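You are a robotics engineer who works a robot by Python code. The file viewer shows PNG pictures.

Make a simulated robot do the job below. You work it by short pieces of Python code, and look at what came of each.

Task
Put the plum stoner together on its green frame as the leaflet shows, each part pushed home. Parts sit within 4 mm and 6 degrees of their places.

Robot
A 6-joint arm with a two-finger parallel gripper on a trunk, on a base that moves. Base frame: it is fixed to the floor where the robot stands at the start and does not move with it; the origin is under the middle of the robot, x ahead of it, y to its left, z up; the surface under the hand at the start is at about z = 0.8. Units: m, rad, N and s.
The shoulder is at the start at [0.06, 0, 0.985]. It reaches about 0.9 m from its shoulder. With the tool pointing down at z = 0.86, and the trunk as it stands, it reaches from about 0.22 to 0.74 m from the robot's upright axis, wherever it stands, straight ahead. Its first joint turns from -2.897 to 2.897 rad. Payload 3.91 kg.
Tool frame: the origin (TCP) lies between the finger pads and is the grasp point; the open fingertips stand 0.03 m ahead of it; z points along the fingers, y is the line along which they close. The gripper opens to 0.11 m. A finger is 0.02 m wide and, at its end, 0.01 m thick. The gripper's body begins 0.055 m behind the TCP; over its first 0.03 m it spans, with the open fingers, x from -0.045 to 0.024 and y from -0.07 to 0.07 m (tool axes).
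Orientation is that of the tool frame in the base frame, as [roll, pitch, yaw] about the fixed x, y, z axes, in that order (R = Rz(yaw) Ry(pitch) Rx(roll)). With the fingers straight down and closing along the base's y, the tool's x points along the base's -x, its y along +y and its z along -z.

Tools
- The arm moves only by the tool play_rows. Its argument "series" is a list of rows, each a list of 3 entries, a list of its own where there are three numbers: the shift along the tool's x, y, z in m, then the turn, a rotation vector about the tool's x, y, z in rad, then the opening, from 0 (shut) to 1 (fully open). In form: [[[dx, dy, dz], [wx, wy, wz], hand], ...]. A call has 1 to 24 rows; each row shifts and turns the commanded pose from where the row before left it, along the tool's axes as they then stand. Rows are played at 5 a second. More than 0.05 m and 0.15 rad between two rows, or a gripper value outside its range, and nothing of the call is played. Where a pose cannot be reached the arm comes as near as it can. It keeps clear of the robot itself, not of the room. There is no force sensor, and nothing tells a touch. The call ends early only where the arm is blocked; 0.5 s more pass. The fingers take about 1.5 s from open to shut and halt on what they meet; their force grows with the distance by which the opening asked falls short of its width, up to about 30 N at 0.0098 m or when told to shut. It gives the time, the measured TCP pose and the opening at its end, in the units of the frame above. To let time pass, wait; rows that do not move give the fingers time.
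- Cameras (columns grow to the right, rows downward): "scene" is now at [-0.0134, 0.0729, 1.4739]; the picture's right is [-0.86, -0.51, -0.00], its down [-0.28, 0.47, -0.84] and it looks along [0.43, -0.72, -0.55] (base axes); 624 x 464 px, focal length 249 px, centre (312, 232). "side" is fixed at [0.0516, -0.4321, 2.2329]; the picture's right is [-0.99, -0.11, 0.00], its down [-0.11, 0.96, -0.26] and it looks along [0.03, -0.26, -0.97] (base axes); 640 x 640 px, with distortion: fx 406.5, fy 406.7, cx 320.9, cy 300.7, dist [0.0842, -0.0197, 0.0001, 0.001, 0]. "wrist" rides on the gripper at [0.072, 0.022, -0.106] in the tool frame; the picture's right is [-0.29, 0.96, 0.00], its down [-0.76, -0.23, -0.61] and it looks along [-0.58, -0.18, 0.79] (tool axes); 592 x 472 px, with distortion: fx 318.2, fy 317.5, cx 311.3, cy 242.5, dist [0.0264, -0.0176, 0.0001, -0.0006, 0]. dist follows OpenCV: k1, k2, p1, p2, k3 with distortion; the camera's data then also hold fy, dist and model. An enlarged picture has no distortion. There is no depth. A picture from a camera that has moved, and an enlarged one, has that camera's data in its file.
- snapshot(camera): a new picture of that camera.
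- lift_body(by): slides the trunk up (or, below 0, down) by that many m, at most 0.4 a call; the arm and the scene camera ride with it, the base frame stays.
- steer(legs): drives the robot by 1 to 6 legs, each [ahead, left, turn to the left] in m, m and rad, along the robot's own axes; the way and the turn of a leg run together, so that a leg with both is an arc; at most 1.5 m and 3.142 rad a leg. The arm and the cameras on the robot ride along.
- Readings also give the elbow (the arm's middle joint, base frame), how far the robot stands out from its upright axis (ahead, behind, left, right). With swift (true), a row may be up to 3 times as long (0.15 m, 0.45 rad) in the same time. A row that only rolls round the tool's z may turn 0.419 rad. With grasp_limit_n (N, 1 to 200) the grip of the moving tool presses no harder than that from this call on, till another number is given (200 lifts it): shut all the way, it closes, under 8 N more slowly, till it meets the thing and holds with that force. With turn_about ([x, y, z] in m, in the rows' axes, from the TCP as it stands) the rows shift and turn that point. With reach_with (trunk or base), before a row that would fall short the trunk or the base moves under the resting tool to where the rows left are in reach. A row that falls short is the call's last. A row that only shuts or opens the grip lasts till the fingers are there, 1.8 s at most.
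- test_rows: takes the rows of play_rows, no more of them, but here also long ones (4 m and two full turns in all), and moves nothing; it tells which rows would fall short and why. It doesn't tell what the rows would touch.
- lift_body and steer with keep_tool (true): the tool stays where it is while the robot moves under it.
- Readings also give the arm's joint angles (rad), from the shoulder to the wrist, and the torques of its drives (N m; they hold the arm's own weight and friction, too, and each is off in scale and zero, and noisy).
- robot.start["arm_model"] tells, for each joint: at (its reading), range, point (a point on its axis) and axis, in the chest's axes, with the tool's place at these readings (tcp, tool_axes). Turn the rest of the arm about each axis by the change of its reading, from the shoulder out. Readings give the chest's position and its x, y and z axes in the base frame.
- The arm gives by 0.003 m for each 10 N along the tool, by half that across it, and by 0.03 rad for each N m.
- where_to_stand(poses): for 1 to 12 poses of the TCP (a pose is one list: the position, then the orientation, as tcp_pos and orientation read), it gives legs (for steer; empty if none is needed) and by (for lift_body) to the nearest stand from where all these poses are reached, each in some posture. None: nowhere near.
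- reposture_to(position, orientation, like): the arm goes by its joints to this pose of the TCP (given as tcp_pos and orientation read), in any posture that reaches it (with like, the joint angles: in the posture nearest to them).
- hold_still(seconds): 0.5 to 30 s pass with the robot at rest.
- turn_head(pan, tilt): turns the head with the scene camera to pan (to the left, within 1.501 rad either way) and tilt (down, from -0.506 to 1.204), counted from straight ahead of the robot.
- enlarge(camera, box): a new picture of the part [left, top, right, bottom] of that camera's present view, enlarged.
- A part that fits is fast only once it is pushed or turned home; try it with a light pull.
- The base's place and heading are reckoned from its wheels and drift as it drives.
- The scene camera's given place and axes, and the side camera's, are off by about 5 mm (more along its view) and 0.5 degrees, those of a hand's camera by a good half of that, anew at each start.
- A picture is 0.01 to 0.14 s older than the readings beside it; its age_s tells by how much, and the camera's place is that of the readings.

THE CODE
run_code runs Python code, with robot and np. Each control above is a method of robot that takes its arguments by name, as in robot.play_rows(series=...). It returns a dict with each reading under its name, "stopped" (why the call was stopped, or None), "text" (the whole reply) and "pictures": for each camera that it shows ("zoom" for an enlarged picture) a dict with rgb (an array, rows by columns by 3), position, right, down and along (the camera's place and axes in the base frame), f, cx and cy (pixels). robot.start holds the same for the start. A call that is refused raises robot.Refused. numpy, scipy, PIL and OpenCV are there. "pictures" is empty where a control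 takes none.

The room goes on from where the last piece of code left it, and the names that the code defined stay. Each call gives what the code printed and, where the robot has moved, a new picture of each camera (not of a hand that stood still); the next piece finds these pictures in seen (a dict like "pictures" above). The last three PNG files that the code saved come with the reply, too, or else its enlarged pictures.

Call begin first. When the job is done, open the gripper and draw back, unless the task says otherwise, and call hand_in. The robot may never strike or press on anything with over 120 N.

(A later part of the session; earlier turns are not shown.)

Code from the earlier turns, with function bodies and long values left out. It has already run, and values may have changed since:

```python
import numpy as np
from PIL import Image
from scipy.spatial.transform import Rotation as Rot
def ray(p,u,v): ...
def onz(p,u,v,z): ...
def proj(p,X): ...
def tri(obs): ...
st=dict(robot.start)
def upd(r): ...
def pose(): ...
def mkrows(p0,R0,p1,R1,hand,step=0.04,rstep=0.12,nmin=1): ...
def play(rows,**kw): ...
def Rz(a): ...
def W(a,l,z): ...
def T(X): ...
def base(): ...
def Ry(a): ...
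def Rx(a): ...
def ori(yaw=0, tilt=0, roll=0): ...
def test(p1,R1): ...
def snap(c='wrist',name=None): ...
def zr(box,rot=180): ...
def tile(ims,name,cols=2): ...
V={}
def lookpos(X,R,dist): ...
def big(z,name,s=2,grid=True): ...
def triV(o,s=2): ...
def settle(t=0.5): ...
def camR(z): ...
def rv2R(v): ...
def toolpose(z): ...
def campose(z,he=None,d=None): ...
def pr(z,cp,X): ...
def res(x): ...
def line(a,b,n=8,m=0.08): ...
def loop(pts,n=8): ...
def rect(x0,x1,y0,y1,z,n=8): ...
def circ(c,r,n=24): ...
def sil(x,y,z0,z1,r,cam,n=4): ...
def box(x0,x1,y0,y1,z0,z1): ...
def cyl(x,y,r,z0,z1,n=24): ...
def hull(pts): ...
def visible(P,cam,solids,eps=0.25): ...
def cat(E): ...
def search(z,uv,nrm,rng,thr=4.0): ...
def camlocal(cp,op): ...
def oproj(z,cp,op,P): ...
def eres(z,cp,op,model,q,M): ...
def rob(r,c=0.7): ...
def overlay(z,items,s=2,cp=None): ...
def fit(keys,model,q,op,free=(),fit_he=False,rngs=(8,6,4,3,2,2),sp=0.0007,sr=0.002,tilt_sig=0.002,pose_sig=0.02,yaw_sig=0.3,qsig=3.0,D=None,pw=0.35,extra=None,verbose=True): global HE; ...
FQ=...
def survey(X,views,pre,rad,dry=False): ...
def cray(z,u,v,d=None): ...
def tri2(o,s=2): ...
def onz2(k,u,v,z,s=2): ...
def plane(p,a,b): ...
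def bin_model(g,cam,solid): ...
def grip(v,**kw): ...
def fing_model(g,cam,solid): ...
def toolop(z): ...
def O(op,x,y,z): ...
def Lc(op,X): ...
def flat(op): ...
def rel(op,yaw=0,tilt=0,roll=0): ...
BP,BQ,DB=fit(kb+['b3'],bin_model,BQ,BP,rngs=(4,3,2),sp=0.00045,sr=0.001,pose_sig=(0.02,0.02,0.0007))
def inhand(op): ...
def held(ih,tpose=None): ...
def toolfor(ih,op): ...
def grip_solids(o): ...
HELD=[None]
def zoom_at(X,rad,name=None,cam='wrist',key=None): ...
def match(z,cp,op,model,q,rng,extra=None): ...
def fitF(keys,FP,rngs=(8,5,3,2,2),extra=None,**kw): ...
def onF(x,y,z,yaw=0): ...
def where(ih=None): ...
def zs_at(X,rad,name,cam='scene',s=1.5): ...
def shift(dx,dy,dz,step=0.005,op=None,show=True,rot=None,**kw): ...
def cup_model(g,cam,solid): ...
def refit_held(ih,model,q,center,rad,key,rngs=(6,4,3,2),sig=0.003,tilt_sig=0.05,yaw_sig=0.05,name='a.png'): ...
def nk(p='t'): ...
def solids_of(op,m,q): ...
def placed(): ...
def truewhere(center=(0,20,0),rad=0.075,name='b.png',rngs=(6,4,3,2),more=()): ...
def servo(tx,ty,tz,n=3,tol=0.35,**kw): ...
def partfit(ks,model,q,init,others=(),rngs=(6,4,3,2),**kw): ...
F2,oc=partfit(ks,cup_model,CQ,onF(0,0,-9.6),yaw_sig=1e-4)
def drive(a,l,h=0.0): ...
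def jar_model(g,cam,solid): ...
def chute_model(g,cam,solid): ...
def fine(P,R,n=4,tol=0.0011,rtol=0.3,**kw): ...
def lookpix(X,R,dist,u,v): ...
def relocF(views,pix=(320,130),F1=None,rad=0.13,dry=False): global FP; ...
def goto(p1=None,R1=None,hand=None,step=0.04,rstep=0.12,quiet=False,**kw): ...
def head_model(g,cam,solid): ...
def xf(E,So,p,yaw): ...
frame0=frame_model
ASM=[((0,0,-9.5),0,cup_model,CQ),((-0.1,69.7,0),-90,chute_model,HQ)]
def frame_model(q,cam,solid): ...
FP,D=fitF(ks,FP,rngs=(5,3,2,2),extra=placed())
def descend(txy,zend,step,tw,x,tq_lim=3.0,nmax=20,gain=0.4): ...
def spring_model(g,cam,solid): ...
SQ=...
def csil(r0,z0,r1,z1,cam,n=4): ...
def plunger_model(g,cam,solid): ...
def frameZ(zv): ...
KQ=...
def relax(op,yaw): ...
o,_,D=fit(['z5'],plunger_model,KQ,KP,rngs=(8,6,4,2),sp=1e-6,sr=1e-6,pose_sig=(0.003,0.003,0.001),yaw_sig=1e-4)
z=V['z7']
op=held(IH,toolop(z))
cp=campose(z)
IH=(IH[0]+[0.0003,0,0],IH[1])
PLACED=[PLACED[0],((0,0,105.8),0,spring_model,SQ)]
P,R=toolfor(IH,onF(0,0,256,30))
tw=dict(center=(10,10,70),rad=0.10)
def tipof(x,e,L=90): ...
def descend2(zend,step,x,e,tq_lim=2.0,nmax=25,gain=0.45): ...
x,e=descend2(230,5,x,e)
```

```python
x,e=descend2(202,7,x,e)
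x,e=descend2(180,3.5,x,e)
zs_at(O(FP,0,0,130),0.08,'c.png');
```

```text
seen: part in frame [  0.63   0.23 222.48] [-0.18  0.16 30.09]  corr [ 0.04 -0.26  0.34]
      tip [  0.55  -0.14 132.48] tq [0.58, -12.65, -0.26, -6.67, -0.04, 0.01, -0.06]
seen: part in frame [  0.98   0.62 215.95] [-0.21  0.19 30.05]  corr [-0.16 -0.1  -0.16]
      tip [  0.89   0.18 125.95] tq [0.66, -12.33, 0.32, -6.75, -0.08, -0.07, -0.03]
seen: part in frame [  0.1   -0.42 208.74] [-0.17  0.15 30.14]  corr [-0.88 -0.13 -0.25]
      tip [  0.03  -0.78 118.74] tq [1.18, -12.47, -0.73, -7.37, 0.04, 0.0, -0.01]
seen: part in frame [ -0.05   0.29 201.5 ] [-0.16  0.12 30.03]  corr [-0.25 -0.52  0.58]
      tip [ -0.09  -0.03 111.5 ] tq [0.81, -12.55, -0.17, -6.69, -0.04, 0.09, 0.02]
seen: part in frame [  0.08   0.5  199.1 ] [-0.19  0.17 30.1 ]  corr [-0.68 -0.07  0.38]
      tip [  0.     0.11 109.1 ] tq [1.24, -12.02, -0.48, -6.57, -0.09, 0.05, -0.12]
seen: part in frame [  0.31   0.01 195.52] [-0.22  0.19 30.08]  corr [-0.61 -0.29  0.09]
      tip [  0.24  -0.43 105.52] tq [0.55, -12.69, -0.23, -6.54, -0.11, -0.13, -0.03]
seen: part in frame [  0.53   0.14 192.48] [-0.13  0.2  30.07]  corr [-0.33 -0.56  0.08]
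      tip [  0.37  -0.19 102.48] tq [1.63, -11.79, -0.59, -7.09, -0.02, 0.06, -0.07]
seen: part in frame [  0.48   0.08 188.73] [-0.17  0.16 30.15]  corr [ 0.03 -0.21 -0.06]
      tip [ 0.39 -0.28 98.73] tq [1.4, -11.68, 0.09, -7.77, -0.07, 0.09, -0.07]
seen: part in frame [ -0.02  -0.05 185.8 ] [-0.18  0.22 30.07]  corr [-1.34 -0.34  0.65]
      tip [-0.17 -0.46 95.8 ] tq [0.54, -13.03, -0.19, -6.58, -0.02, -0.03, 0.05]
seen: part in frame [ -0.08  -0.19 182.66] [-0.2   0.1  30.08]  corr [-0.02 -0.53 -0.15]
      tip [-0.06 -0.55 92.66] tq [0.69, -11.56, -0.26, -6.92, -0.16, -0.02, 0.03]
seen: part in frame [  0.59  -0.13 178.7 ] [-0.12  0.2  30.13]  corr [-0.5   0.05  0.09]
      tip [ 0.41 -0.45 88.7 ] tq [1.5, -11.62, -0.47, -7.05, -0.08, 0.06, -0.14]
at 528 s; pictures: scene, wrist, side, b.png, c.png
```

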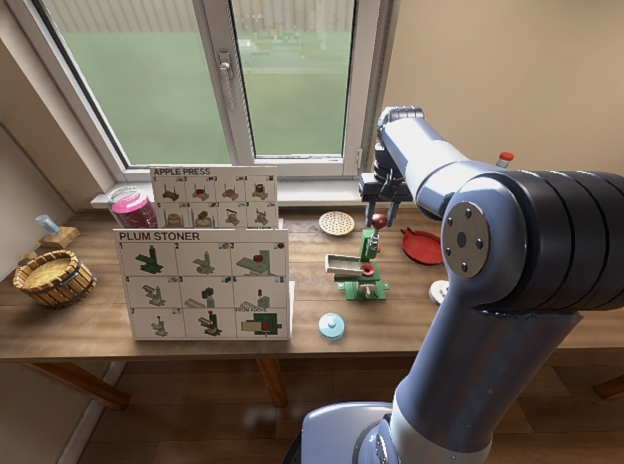

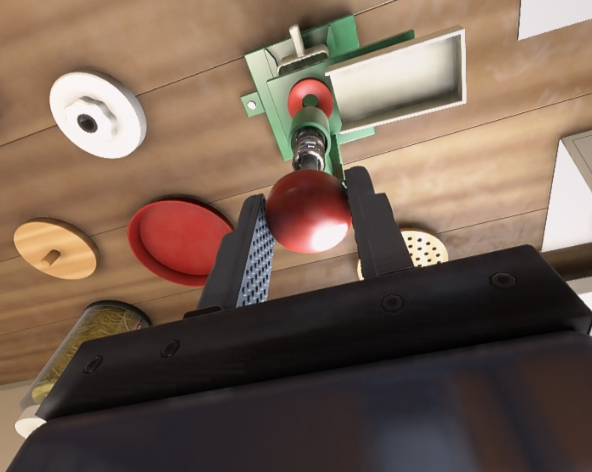

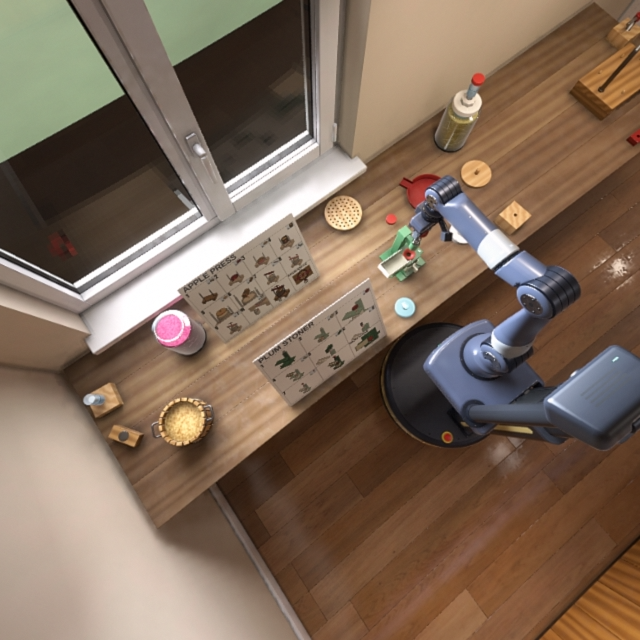

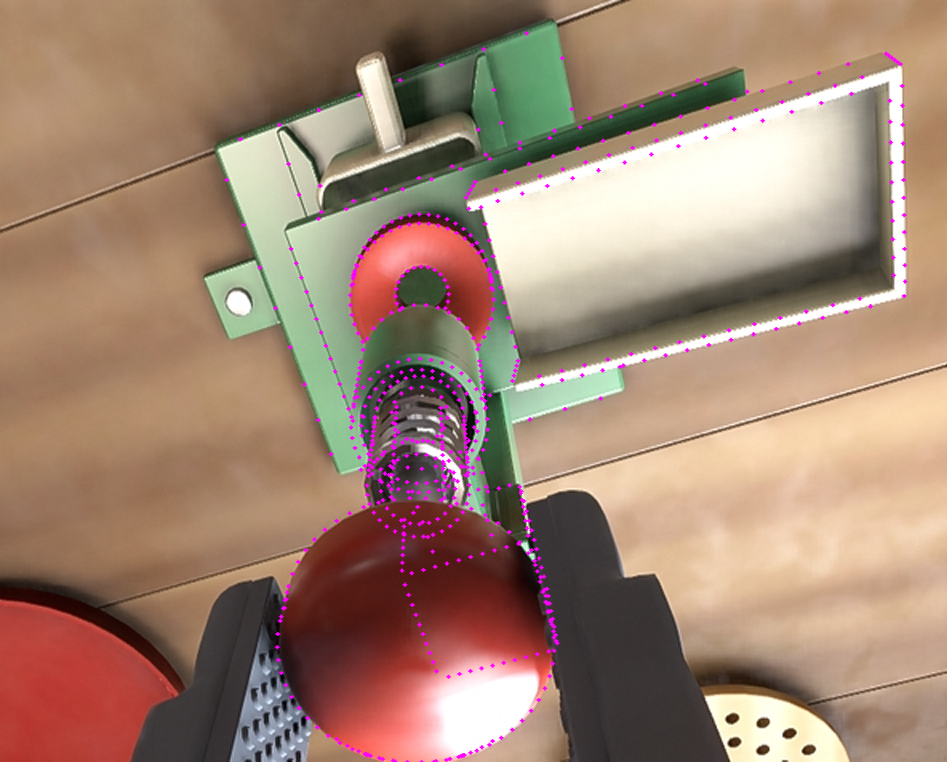

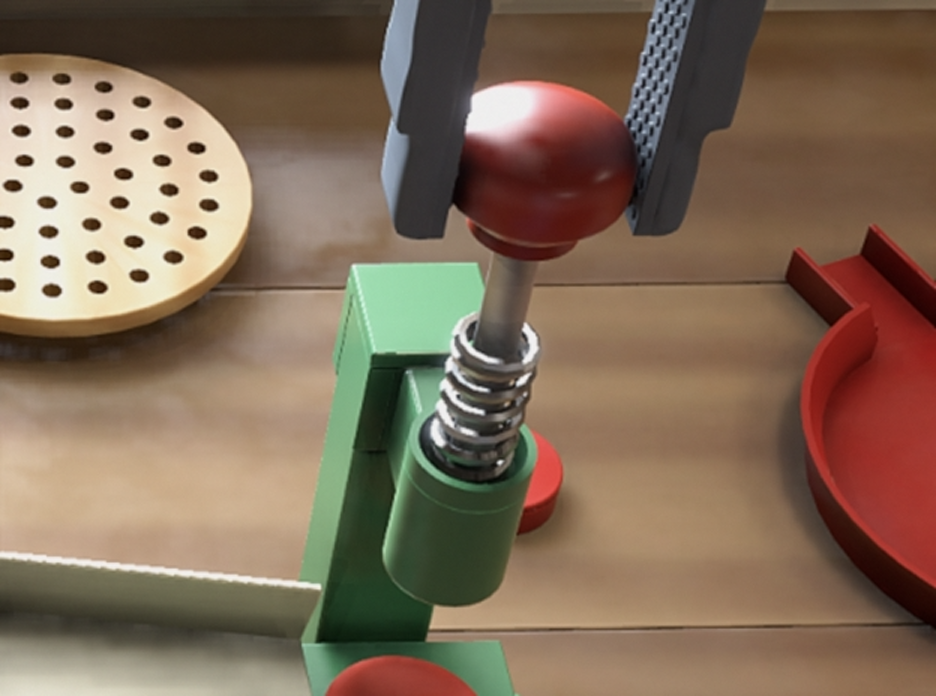

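```python
x,e=descend2(152,5,x,e)
x,e=descend2(143,1.5,x,e,tq_lim=2.5,nmax=10)
zs_at(O(FP,0,0,115),0.085,'c.png');
```

```text
seen: part in frame [  0.01   0.4  173.68] [-0.17  0.14 30.09]  corr [-0.7  -0.37  0.5 ]
      tip [-0.06  0.05 83.68] tq [0.86, -12.02, -0.36, -7.34, -0.18, 0.08, -0.01]
seen: part in frame [ -0.12  -0.4  168.75] [-0.15  0.04 30.06]  corr [ 0.43 -0.64  0.42]
      tip [-0.05 -0.63 78.75] tq [1.31, -12.54, -0.52, -6.61, -0.07, 0.12, 0.04]
seen: part in frame [ -0.74   0.22 164.26] [-0.18  0.14 30.08]  corr [-0.03 -0.49 -0.16]
      tip [-0.79 -0.14 74.26] tq [0.04, -11.92, -0.19, -6.79, -0.1, 0.18, -0.02]
seen: part in frame [ -0.34   0.16 158.76] [-0.12  0.22 30.07]  corr [-0.61  0.82  0.41]
      tip [-0.54 -0.18 68.76] tq [1.02, -11.96, -0.34, -6.75, -0.12, 0.07, 0.01]
seen: part in frame [ -0.88   0.58 154.49] [-0.15  0.11 30.1 ]  corr [-0.13 -0.18 -0.2 ]
      tip [-0.91  0.3  64.49] tq [0.68, -12.58, -0.42, -7.24, 0.17, 0.27, 0.03]
seen: part in frame [ -0.53   0.55 151.79] [ 0.04  0.12 30.13]  corr [-0.38  0.14  0.83]
      tip [-0.74  0.52 61.79] tq [1.07, -11.48, 0.11, -6.74, 0.25, 0.02, 0.0]
seen: part in frame [ -0.42   0.05 150.18] [ 0.24  0.08 30.1 ]  corr [-0.19 -0.68  0.38]
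      tip [-0.72  0.31 60.19] tq [0.89, -11.8, -0.76, -6.85, 0.16, -0.2, -0.06]
seen: part in frame [  0.44   0.13 149.01] [ 0.17  0.23 30.02]  corr [0.03 0.27 0.15]
      tip [-0.    0.19 59.01] tq [-0.14, -11.58, 0.03, -7.32, 0.14, -0.46, -0.07]
seen: part in frame [  0.42   0.18 148.33] [ 0.05  0.14 30.05]  corr [-0.5  -0.77  0.32]
      tip [ 0.2   0.15 58.33] tq [0.26, -11.51, -0.45, -5.87, 0.15, -0.61, 0.04]
seen: part in frame [  0.08   0.06 148.03] [-0.04 -0.16 30.09]  corr [ 0.2  -0.59  0.41]
      tip [ 0.33  0.14 58.03] tq [0.47, -9.51, 0.18, -4.2, 0.28, -0.31, -0.02]
seen: part in frame [ -0.11   0.05 147.96] [-0.08 -0.25 30.08]  corr [ 0.07 -0.62  0.48]
      tip [ 0.3   0.14 57.96] tq [0.71, -8.49, -0.46, -3.04, 0.32, -0.25, -0.07]
resistance
at 535 s; pictures: scene, wrist, side, b.png, c.png
```

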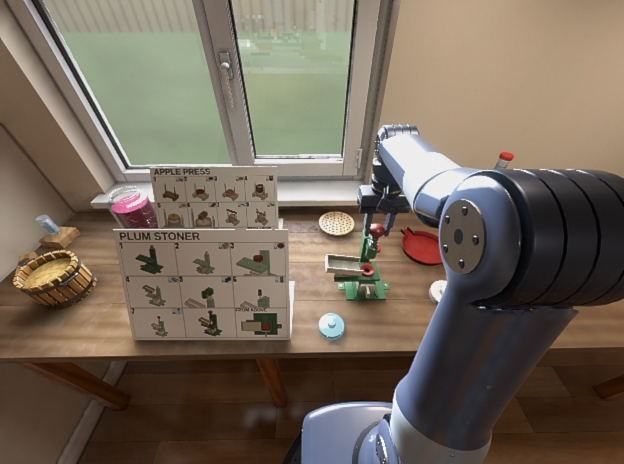

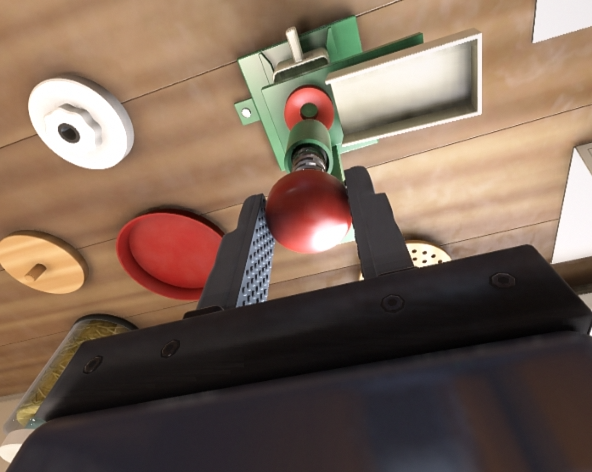

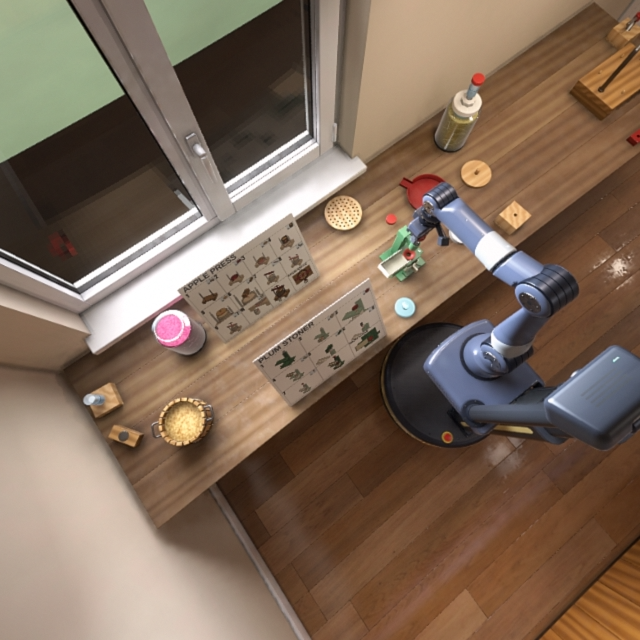

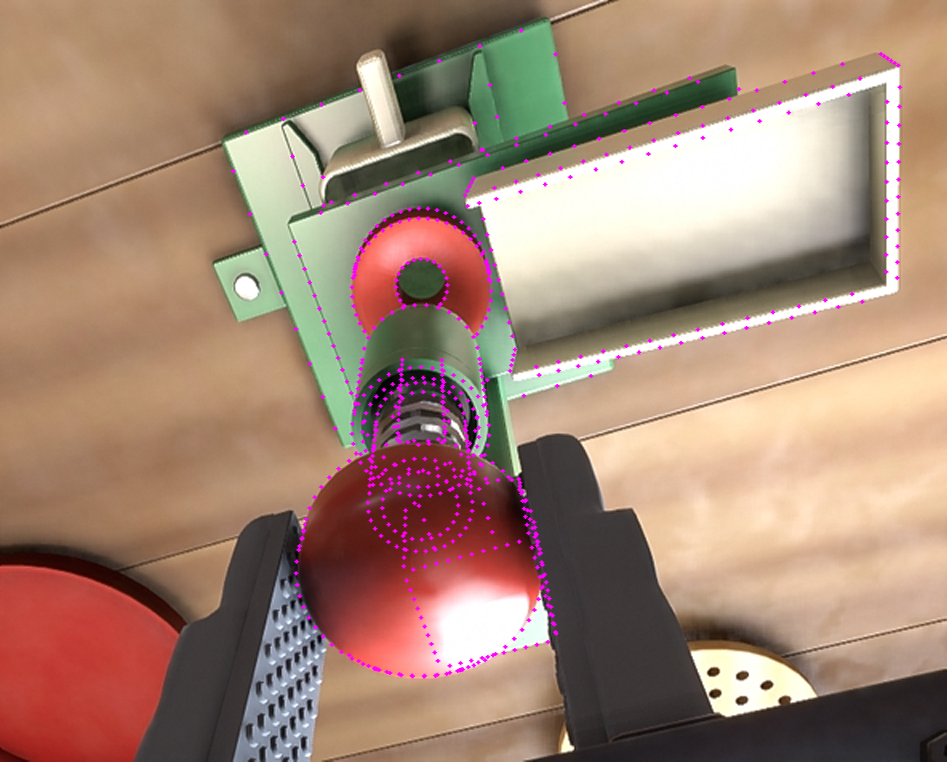

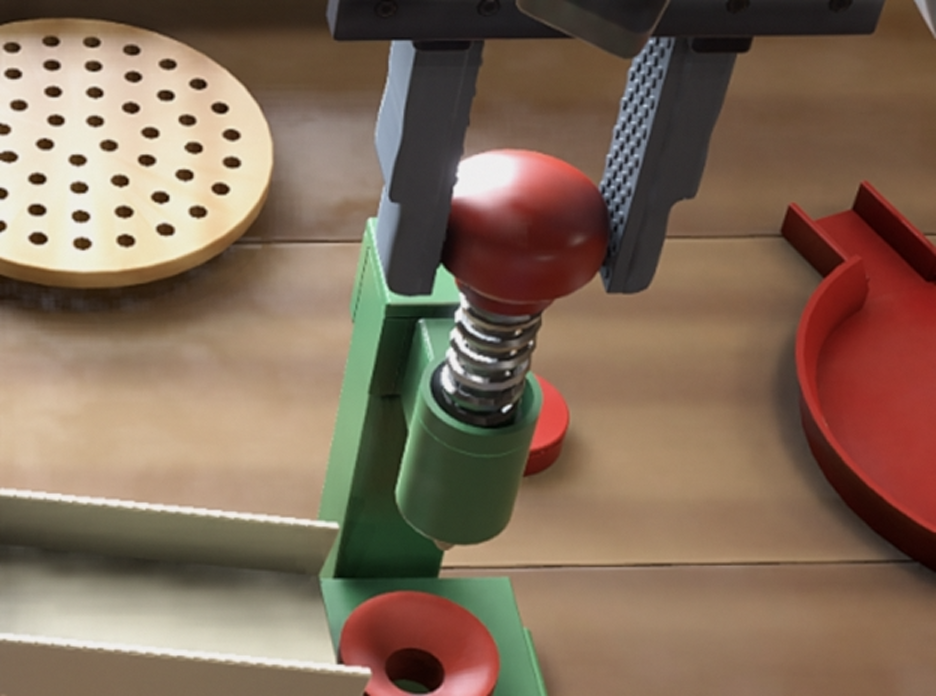

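```python
for i in range(3):
    shift(0,0,-1.5,show=False); x,e=truewhere(**tw); print(st['joint torques'])
shift(0,0,7.5,show=False); x,e=truewhere(**tw); print(st['joint torques'])
up=0
for i in range(4):
    shift(0,0,1.2,show=False); up+=1.2; x,e=truewhere(**tw); print(st['joint torques'])
    if x[2]>149.2 or st['joint torques'][1]<-15.5: break
print(up)
```

```text
seen: part in frame [ -0.18   0.08 147.79] [-0.14 -0.3  30.09]  corr [ 0.26 -0.14  0.67]
[1.02, -7.65, -0.94, -2.26, 0.25, -0.26, -0.03]
seen: part in frame [ -0.12  -0.09 147.63] [-0.06 -0.35 30.16]  corr [ 0.37 -0.16  0.58]
[1.35, -6.28, 0.25, -3.52, -0.11, -0.6, 0.02]
seen: part in frame [ -0.29   0.04 147.81] [-0.11 -0.37 30.11]  corr [-0.43 -0.18  0.19]
[0.09, -5.23, 0.06, -1.75, 0.21, -0.86, 0.02]
seen: part in frame [  0.1    0.05 148.07] [ 0.05 -0.03 30.06]  corr [ 0.26 -0.68  0.04]
[0.21, -11.07, 0.04, -6.65, 0.12, -0.22, 0.05]
seen: part in frame [  0.26   0.13 148.58] [ 0.14  0.08 30.07]  corr [ 0.22 -0.77  0.24]
[1.03, -12.03, -0.19, -6.84, 0.23, -0.23, -0.03]
seen: part in frame [  0.48  -0.   149.75] [ 0.29  0.05 30.11]  corr [-0.07 -0.25  0.82]
[1.57, -13.2, -0.11, -7.4, -0.07, -0.27, -0.01]
2.4
at 538 s; pictures: scene, wrist, side, b.png
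```

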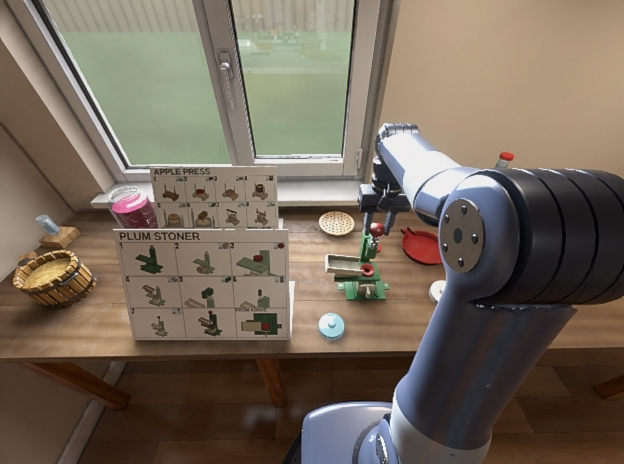

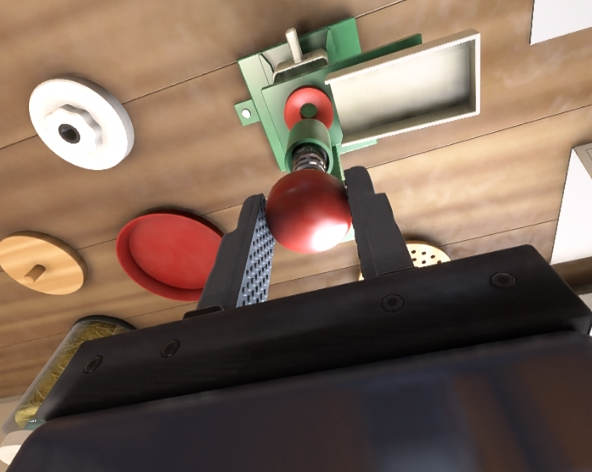

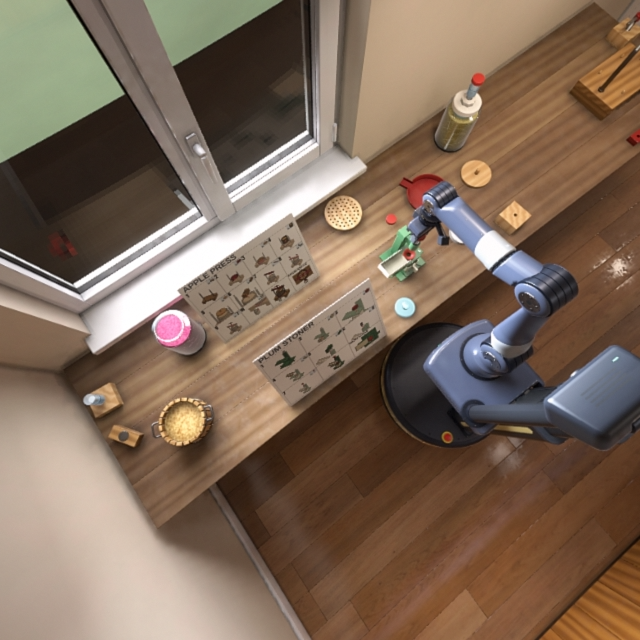

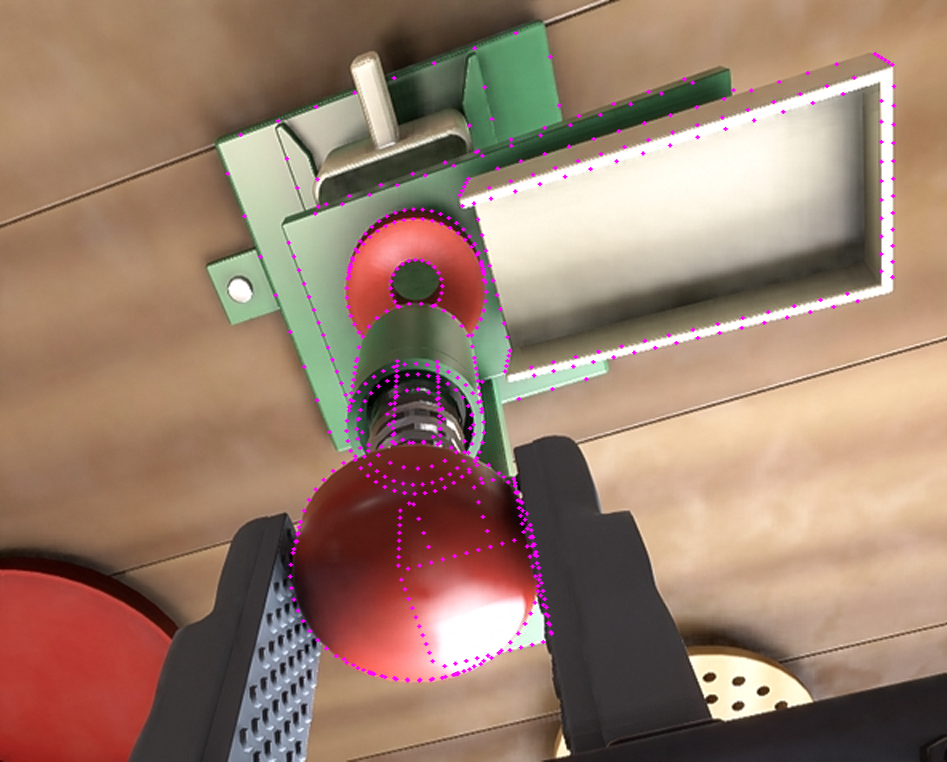

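```python
shift(0,0,-6,show=False,step=0.002); x,e=truewhere(**tw); print(st['joint torques']); dn=6
for i in range(6):
    shift(0,0,-2,show=False); dn+=2; x,e=truewhere(**tw); print(st['joint torques'])
    if st['joint torques'][1]>-1.0: break
print(dn)
zs_at(O(FP,0,0,125),0.06,'c.png');
```

```text
seen: part in frame [ -0.07  -0.01 147.92] [ 0.01 -0.34 30.04]  corr [0.23 0.12 0.77]
[0.08, -8.74, 0.07, -3.39, 0.04, -0.18, 0.01]
seen: part in frame [ -0.08  -0.11 147.69] [ 0.05 -0.35 30.11]  corr [0.28 0.15 0.67]
[1.25, -6.96, -0.59, -2.76, -0.17, -0.67, 0.07]
seen: part in frame [ -0.21  -0.02 147.52] [-0.07 -0.4  30.04]  corr [0.28 0.2  0.67]
[0.43, -4.75, -0.75, -1.32, 0.02, -0.74, 0.03]
seen: part in frame [ -0.48  -0.05 147.35] [-0.15 -0.53 30.04]  corr [-0.46  0.07  0.38]
[-0.08, -3.25, -0.12, -0.33, 0.12, -0.8, -0.07]
seen: part in frame [ -0.79  -0.16 147.27] [-0.11 -0.61 30.11]  corr [-0.4  -0.76  0.24]
[1.83, -1.74, 0.09, 0.74, -0.17, -0.81, -0.05]
seen: part in frame [ -0.89  -0.12 147.11] [-0.12 -0.58 30.07]  corr [ 0.14 -0.87  0.13]
[-0.16, 1.07, 0.22, 1.27, 0.07, -1.33, 0.01]
16
at 541 s; pictures: scene, wrist, side, b.png, c.png
```

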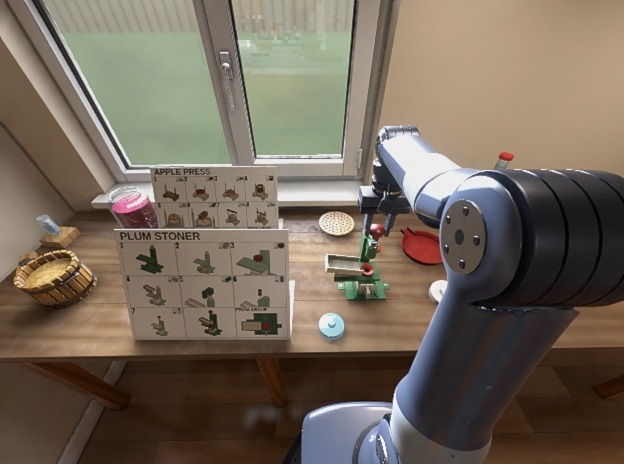

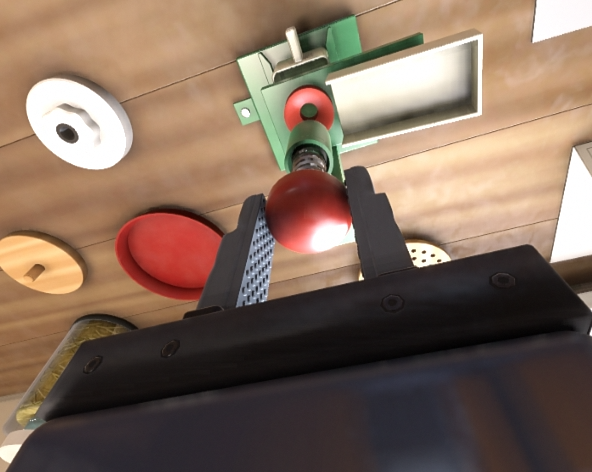

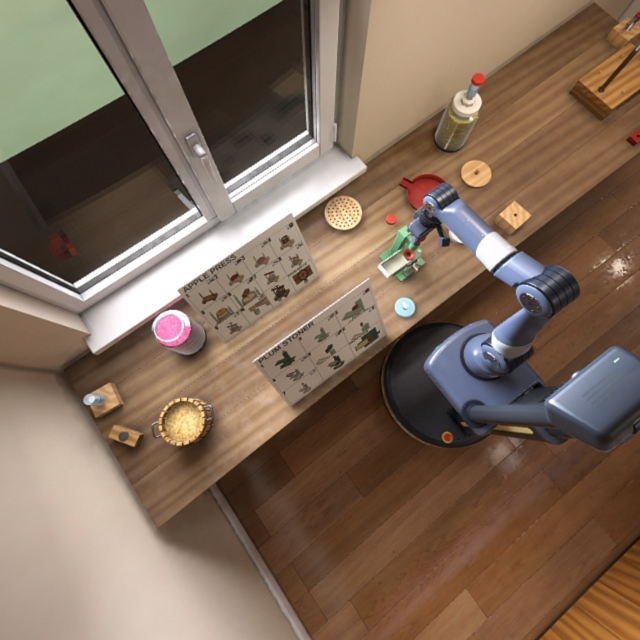

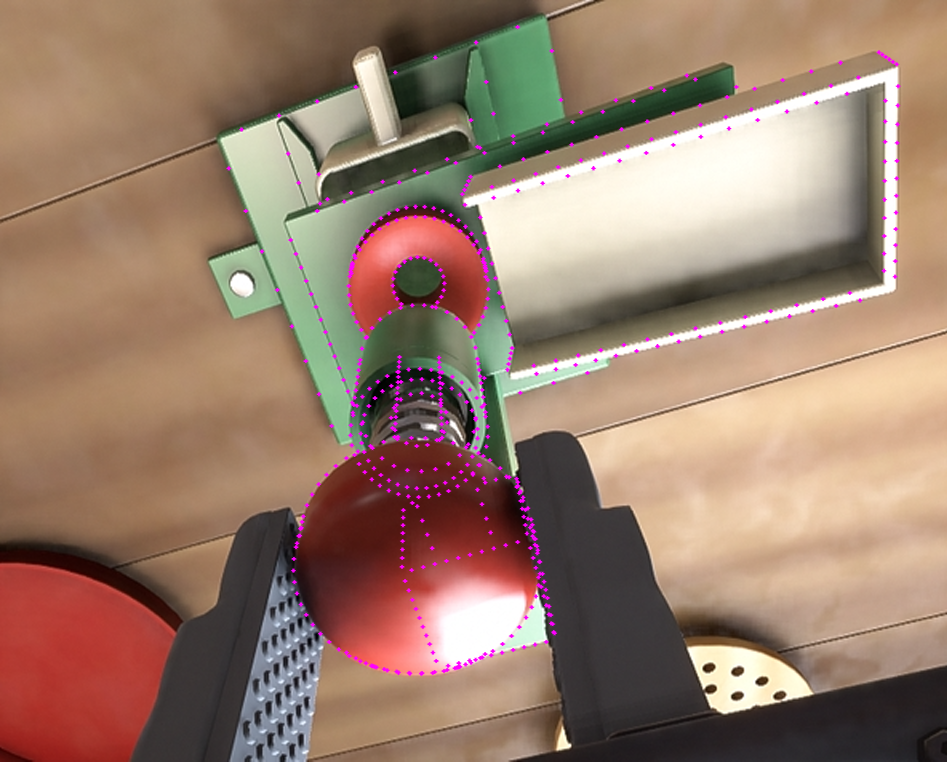

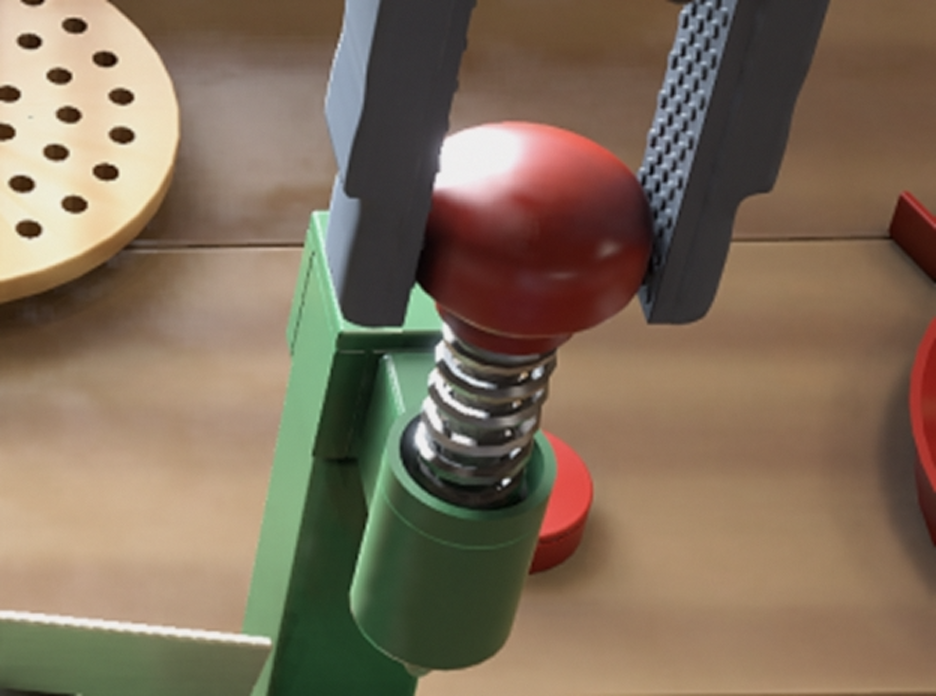

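```python
shift(0,0,12.5,show=False,step=0.003); x,e=truewhere(name=None,**tw); print(st['joint torques'])
grip(0.42); grip(0.7); HELD[0]=None
p,R=pose(); goto(p+[0,0,0.06],R,step=0.012); grip(1.0)
goto(W(0.47,-0.86,1.14),ori(10,15))
F3=O(FP,5,15,50); vf=[(10,42,0,0.42),(55,50,0,0.42),(90,45,0,0.42)]
survey(F3,vf,'e',0.15,dry=True)
```

```text
seen: part in frame [ -0.42   0.04 147.85] [ 0.08  0.11 30.02]  corr [ 0.05 -0.01  0.47]
[0.37, -10.61, -0.29, -6.79, 0.15, -0.69, -0.06]
opening 0.0465
opening 0.0775
at [ 0.5856 -0.8311  1.1176] err [-1.5  0.9 -1.3] rot [0. 0. 0.] open 0.0775
opening 0.11
at [ 0.4717 -0.8614  1.1405] err [ 1.7 -1.4  0.5] rot [ 0.08 -0.29  0.  ] open 0.11
0 [ 0.3571 -0.8513  1.1085] [ 0.2308 -0.8513  1.1391]
1 [ 0.4373 -1.0258  1.0738] [ 0.3462 -1.1176  1.0868]
2 [ 0.5852 -1.0629  1.0959] [ 0.5632 -1.1887  1.1199]
at 548 s; pictures: scene, wrist, side, 1184_zoom.png
```

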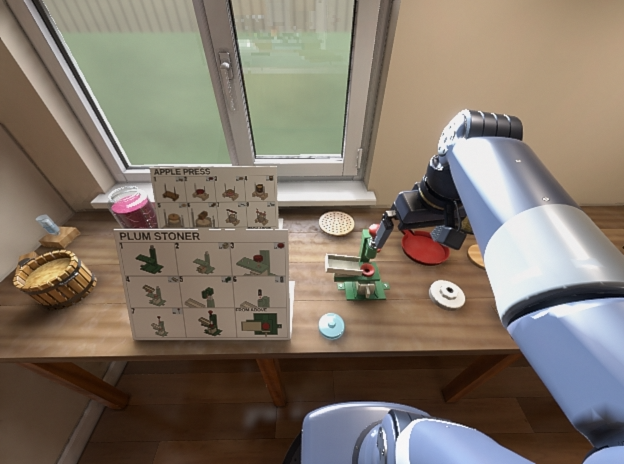

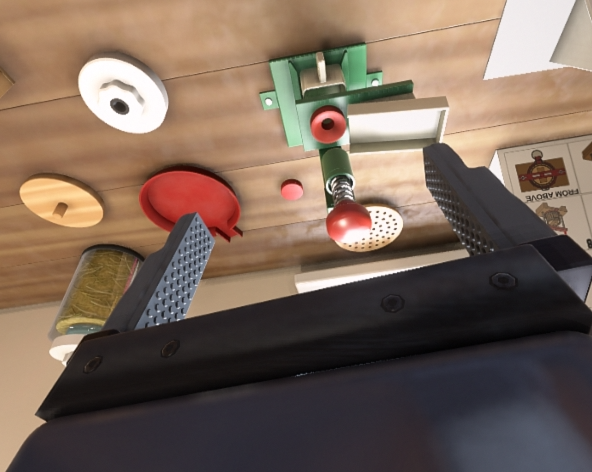

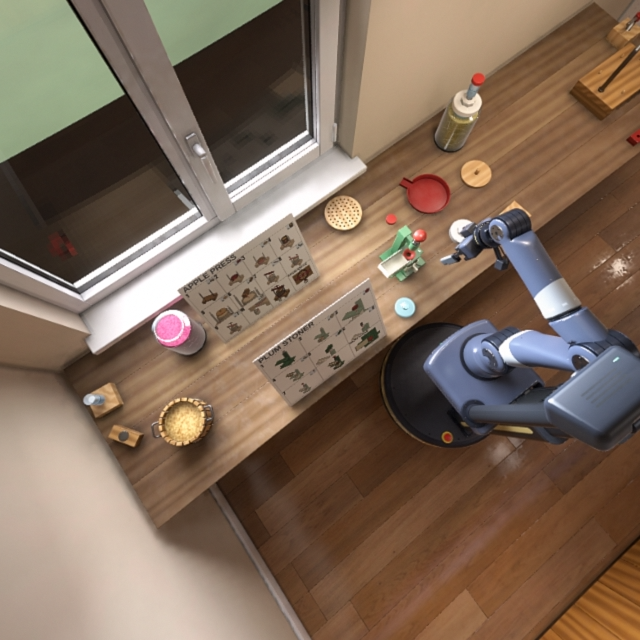

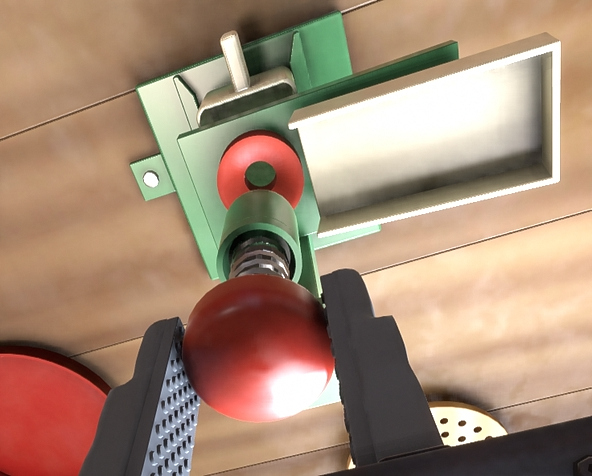

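```python
ke=survey(F3,vf[1:],'e',0.155)
for i,k in enumerate(ke):
    Image.fromarray(V[k]['rgb']).resize((1184,952),Image.BICUBIC).rotate(180).save('v%d.png'%i)
z=zoom_at(O(FP,0,0,115),0.07,key='e2'); Image.fromarray(z['rgb']).resize((1184,952),Image.BICUBIC).rotate(180).save('v2.png')
F2,D=fitF(ke,FP,rngs=(4,3,2,2),extra=placed())
for k in ke:
    z=V[k]; p,R=z['tpose']; z['tpose']=(p+D[k][:3],rv2R(D[k][3:])@R)
def onF2(x,y,z,yaw=0): return (O(F2,x,y,z),F2[1]@Rz(np.radians(yaw)))
parts={'bin':((1,1,-68.2),0,bin_model,BQ),'cup':ASM[0],'chute':ASM[1],'head':ASM[2],'spring':((0,0,105.8),0,spring_model,SQ),'plunger':((0,0,147.8),0,plunger_model,KQ)}
for n,(p,y,m,q) in parts.items():
    ex=[solids_of(F2,frame0,FQ)]+[solids_of(onF2(*pp,yaw=yy),mm,qq) for nn,(pp,yy,mm,qq) in parts.items() if nn!=n]
    o,_,_=fit(ke,m,q,onF2(*p,yaw=y),rngs=(4,3,2),sp=1e-6,sr=1e-6,tilt_sig=0.03,pose_sig=0.004,yaw_sig=0.05 if n in('bin','chute','head') else 1e-4,extra=ex,verbose=False)
    print(n,Lc(F2,o[0]).round(1),Rot.from_matrix(F2[1].T@o[1]).as_euler('xyz',degrees=True).round(1))
```

```text
at [ 0.4378 -1.0245  1.0727] err [ 0.5  1.3 -1.1] rot [-0.03 -0.18 -0.11] open 0.11
would fall short: row 5 (row 5: joint 5 at its end (1 is at the shoulder); short by 0.015 m and 0.052 rad; the last pose is in reach with the trunk moved by 0.05 m; with reach_with the robot looks for a place from which the rows are in reach)
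Traceback (most recent call last):
  File "code93", line 2, in <module>
    ke=survey(F3,vf[1:],'e',0.155)
  File "code20", line 7, in survey
    goto(P,R); settle(); zoom_at(X,rad,key=pre+str(k)); ks.append(pre+str(k))
    ~~~~^^^^^
  File "code60", line 11, in goto
    if 'every row is in reach' not in t: print(t); raise RuntimeError('not in reach')
                                                   ^^^^^^^^^^^^^^^^^^^^^^^^^^^^^^^^^^
RuntimeError: not in reach
at 552 s; pictures: scene, wrist, side, 1197_zoom.png
```

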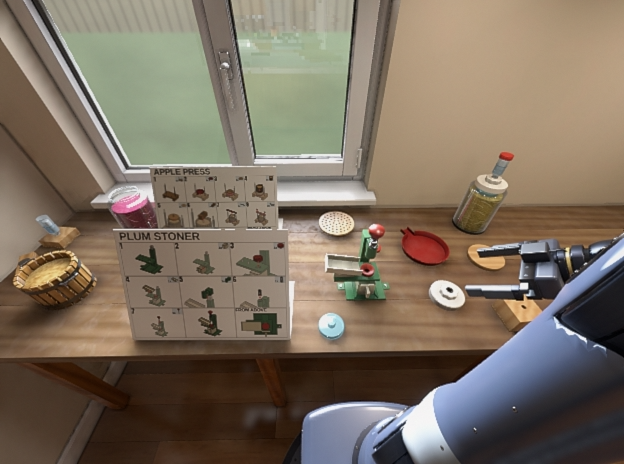

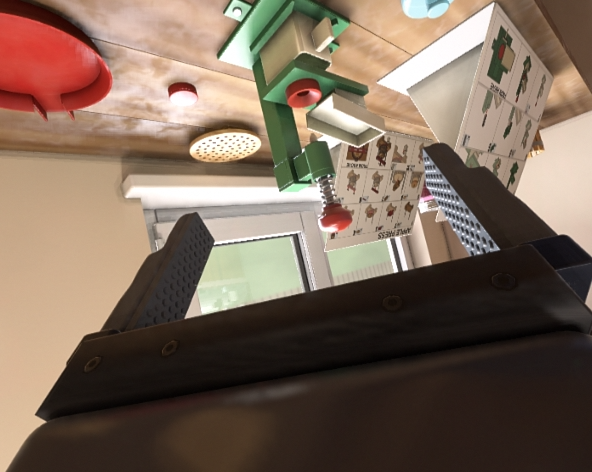

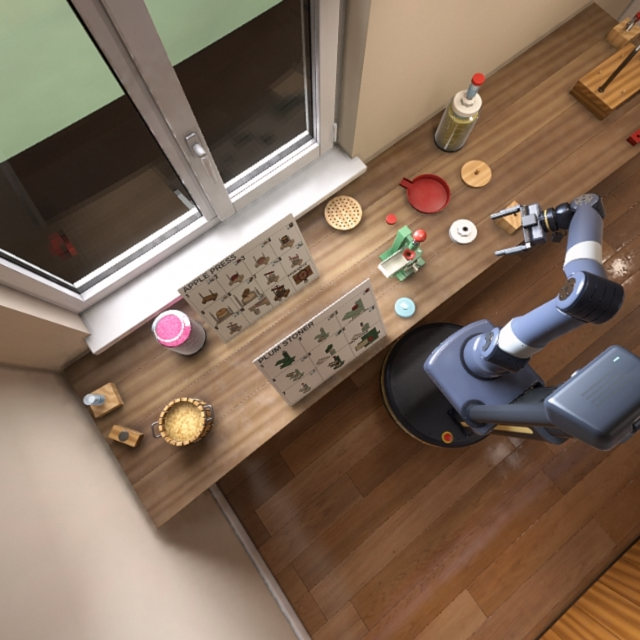

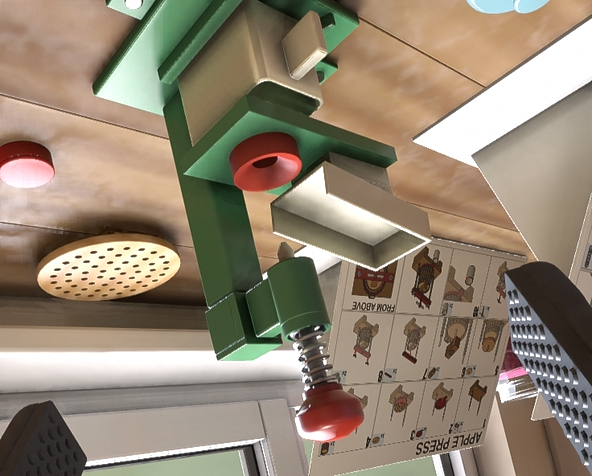

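```python
z=zoom_at(O(FP,0,0,115),0.07,key='e2'); Image.fromarray(z['rgb']).resize((1184,952),Image.BICUBIC).rotate(180).save('v2.png')
R=ori(88,30); goto(lookpos(F3,R,0.42),R); settle(); zoom_at(F3,0.155,key='e1')
ke=['e0','e1']
for i,k in enumerate(ke):
    Image.fromarray(V[k]['rgb']).resize((1184,952),Image.BICUBIC).rotate(180).save('v%d.png'%i)
F2,D=fitF(ke,FP,rngs=(4,3,2,2),extra=placed())
for k in ke:
    z=V[k]; p,R=z['tpose']; z['tpose']=(p+D[k][:3],rv2R(D[k][3:])@R)
def onF2(x,y,z,yaw=0): return (O(F2,x,y,z),F2[1]@Rz(np.radians(yaw)))
parts={'bin':((1,1,-68.2),0,bin_model,BQ),'cup':ASM[0],'chute':ASM[1],'head':ASM[2],'spring':((0,0,105.8),0,spring_model,SQ),'plunger':((0,0,147.8),0,plunger_model,KQ)}
for n,(p,y,m,q) in parts.items():
    ex=[solids_of(F2,frame0,FQ)]+[solids_of(onF2(*pp,yaw=yy),mm,qq) for nn,(pp,yy,mm,qq) in parts.items() if nn!=n]
    o,_,_=fit(ke,m,q,onF2(*p,yaw=y),rngs=(4,3,2),sp=1e-6,sr=1e-6,tilt_sig=0.03,pose_sig=0.004,yaw_sig=0.05 if n in('bin','chute','head') else 1e-4,extra=ex,verbose=False)
    print(n,Lc(F2,o[0]).round(1),Rot.from_matrix(F2[1].T@o[1]).as_euler('xyz',degrees=True).round(1))
```

```text
at [ 0.5788 -1.0105  1.1522] err [ 0.4  0.2 -1.7] rot [0.03 0.13 0.11] open 0.11
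n 977 med|r| 0.50 inl 0.71 pos [ 0.5867 -0.8328  0.8777] +- [0.483  0.4029 0.3275] rpy [ 0.0162 -0.0388  1.2789] +- [0.0481 0.0515 0.1221]
bin [  1.    2.9 -66.8] [1.1 0.1 0.4]
cup [  0.1   0.4 -10.1] [-0.1  0.2 -0. ]
chute [ 0.  70.   0.2] [ -0.2  -0.2 -89.8]
head [52.5  0.7 73.8] [  -0.1    1.6 -179.8]
spring [ -0.2   0.4 105.3] [-0.5 -0.9  0. ]
plunger [ -1.5   0.5 147.8] [ 0.1 -1.3 -0. ]
at 554 s; pictures: scene, wrist, side, v2.png, v0.png, v1.png
```

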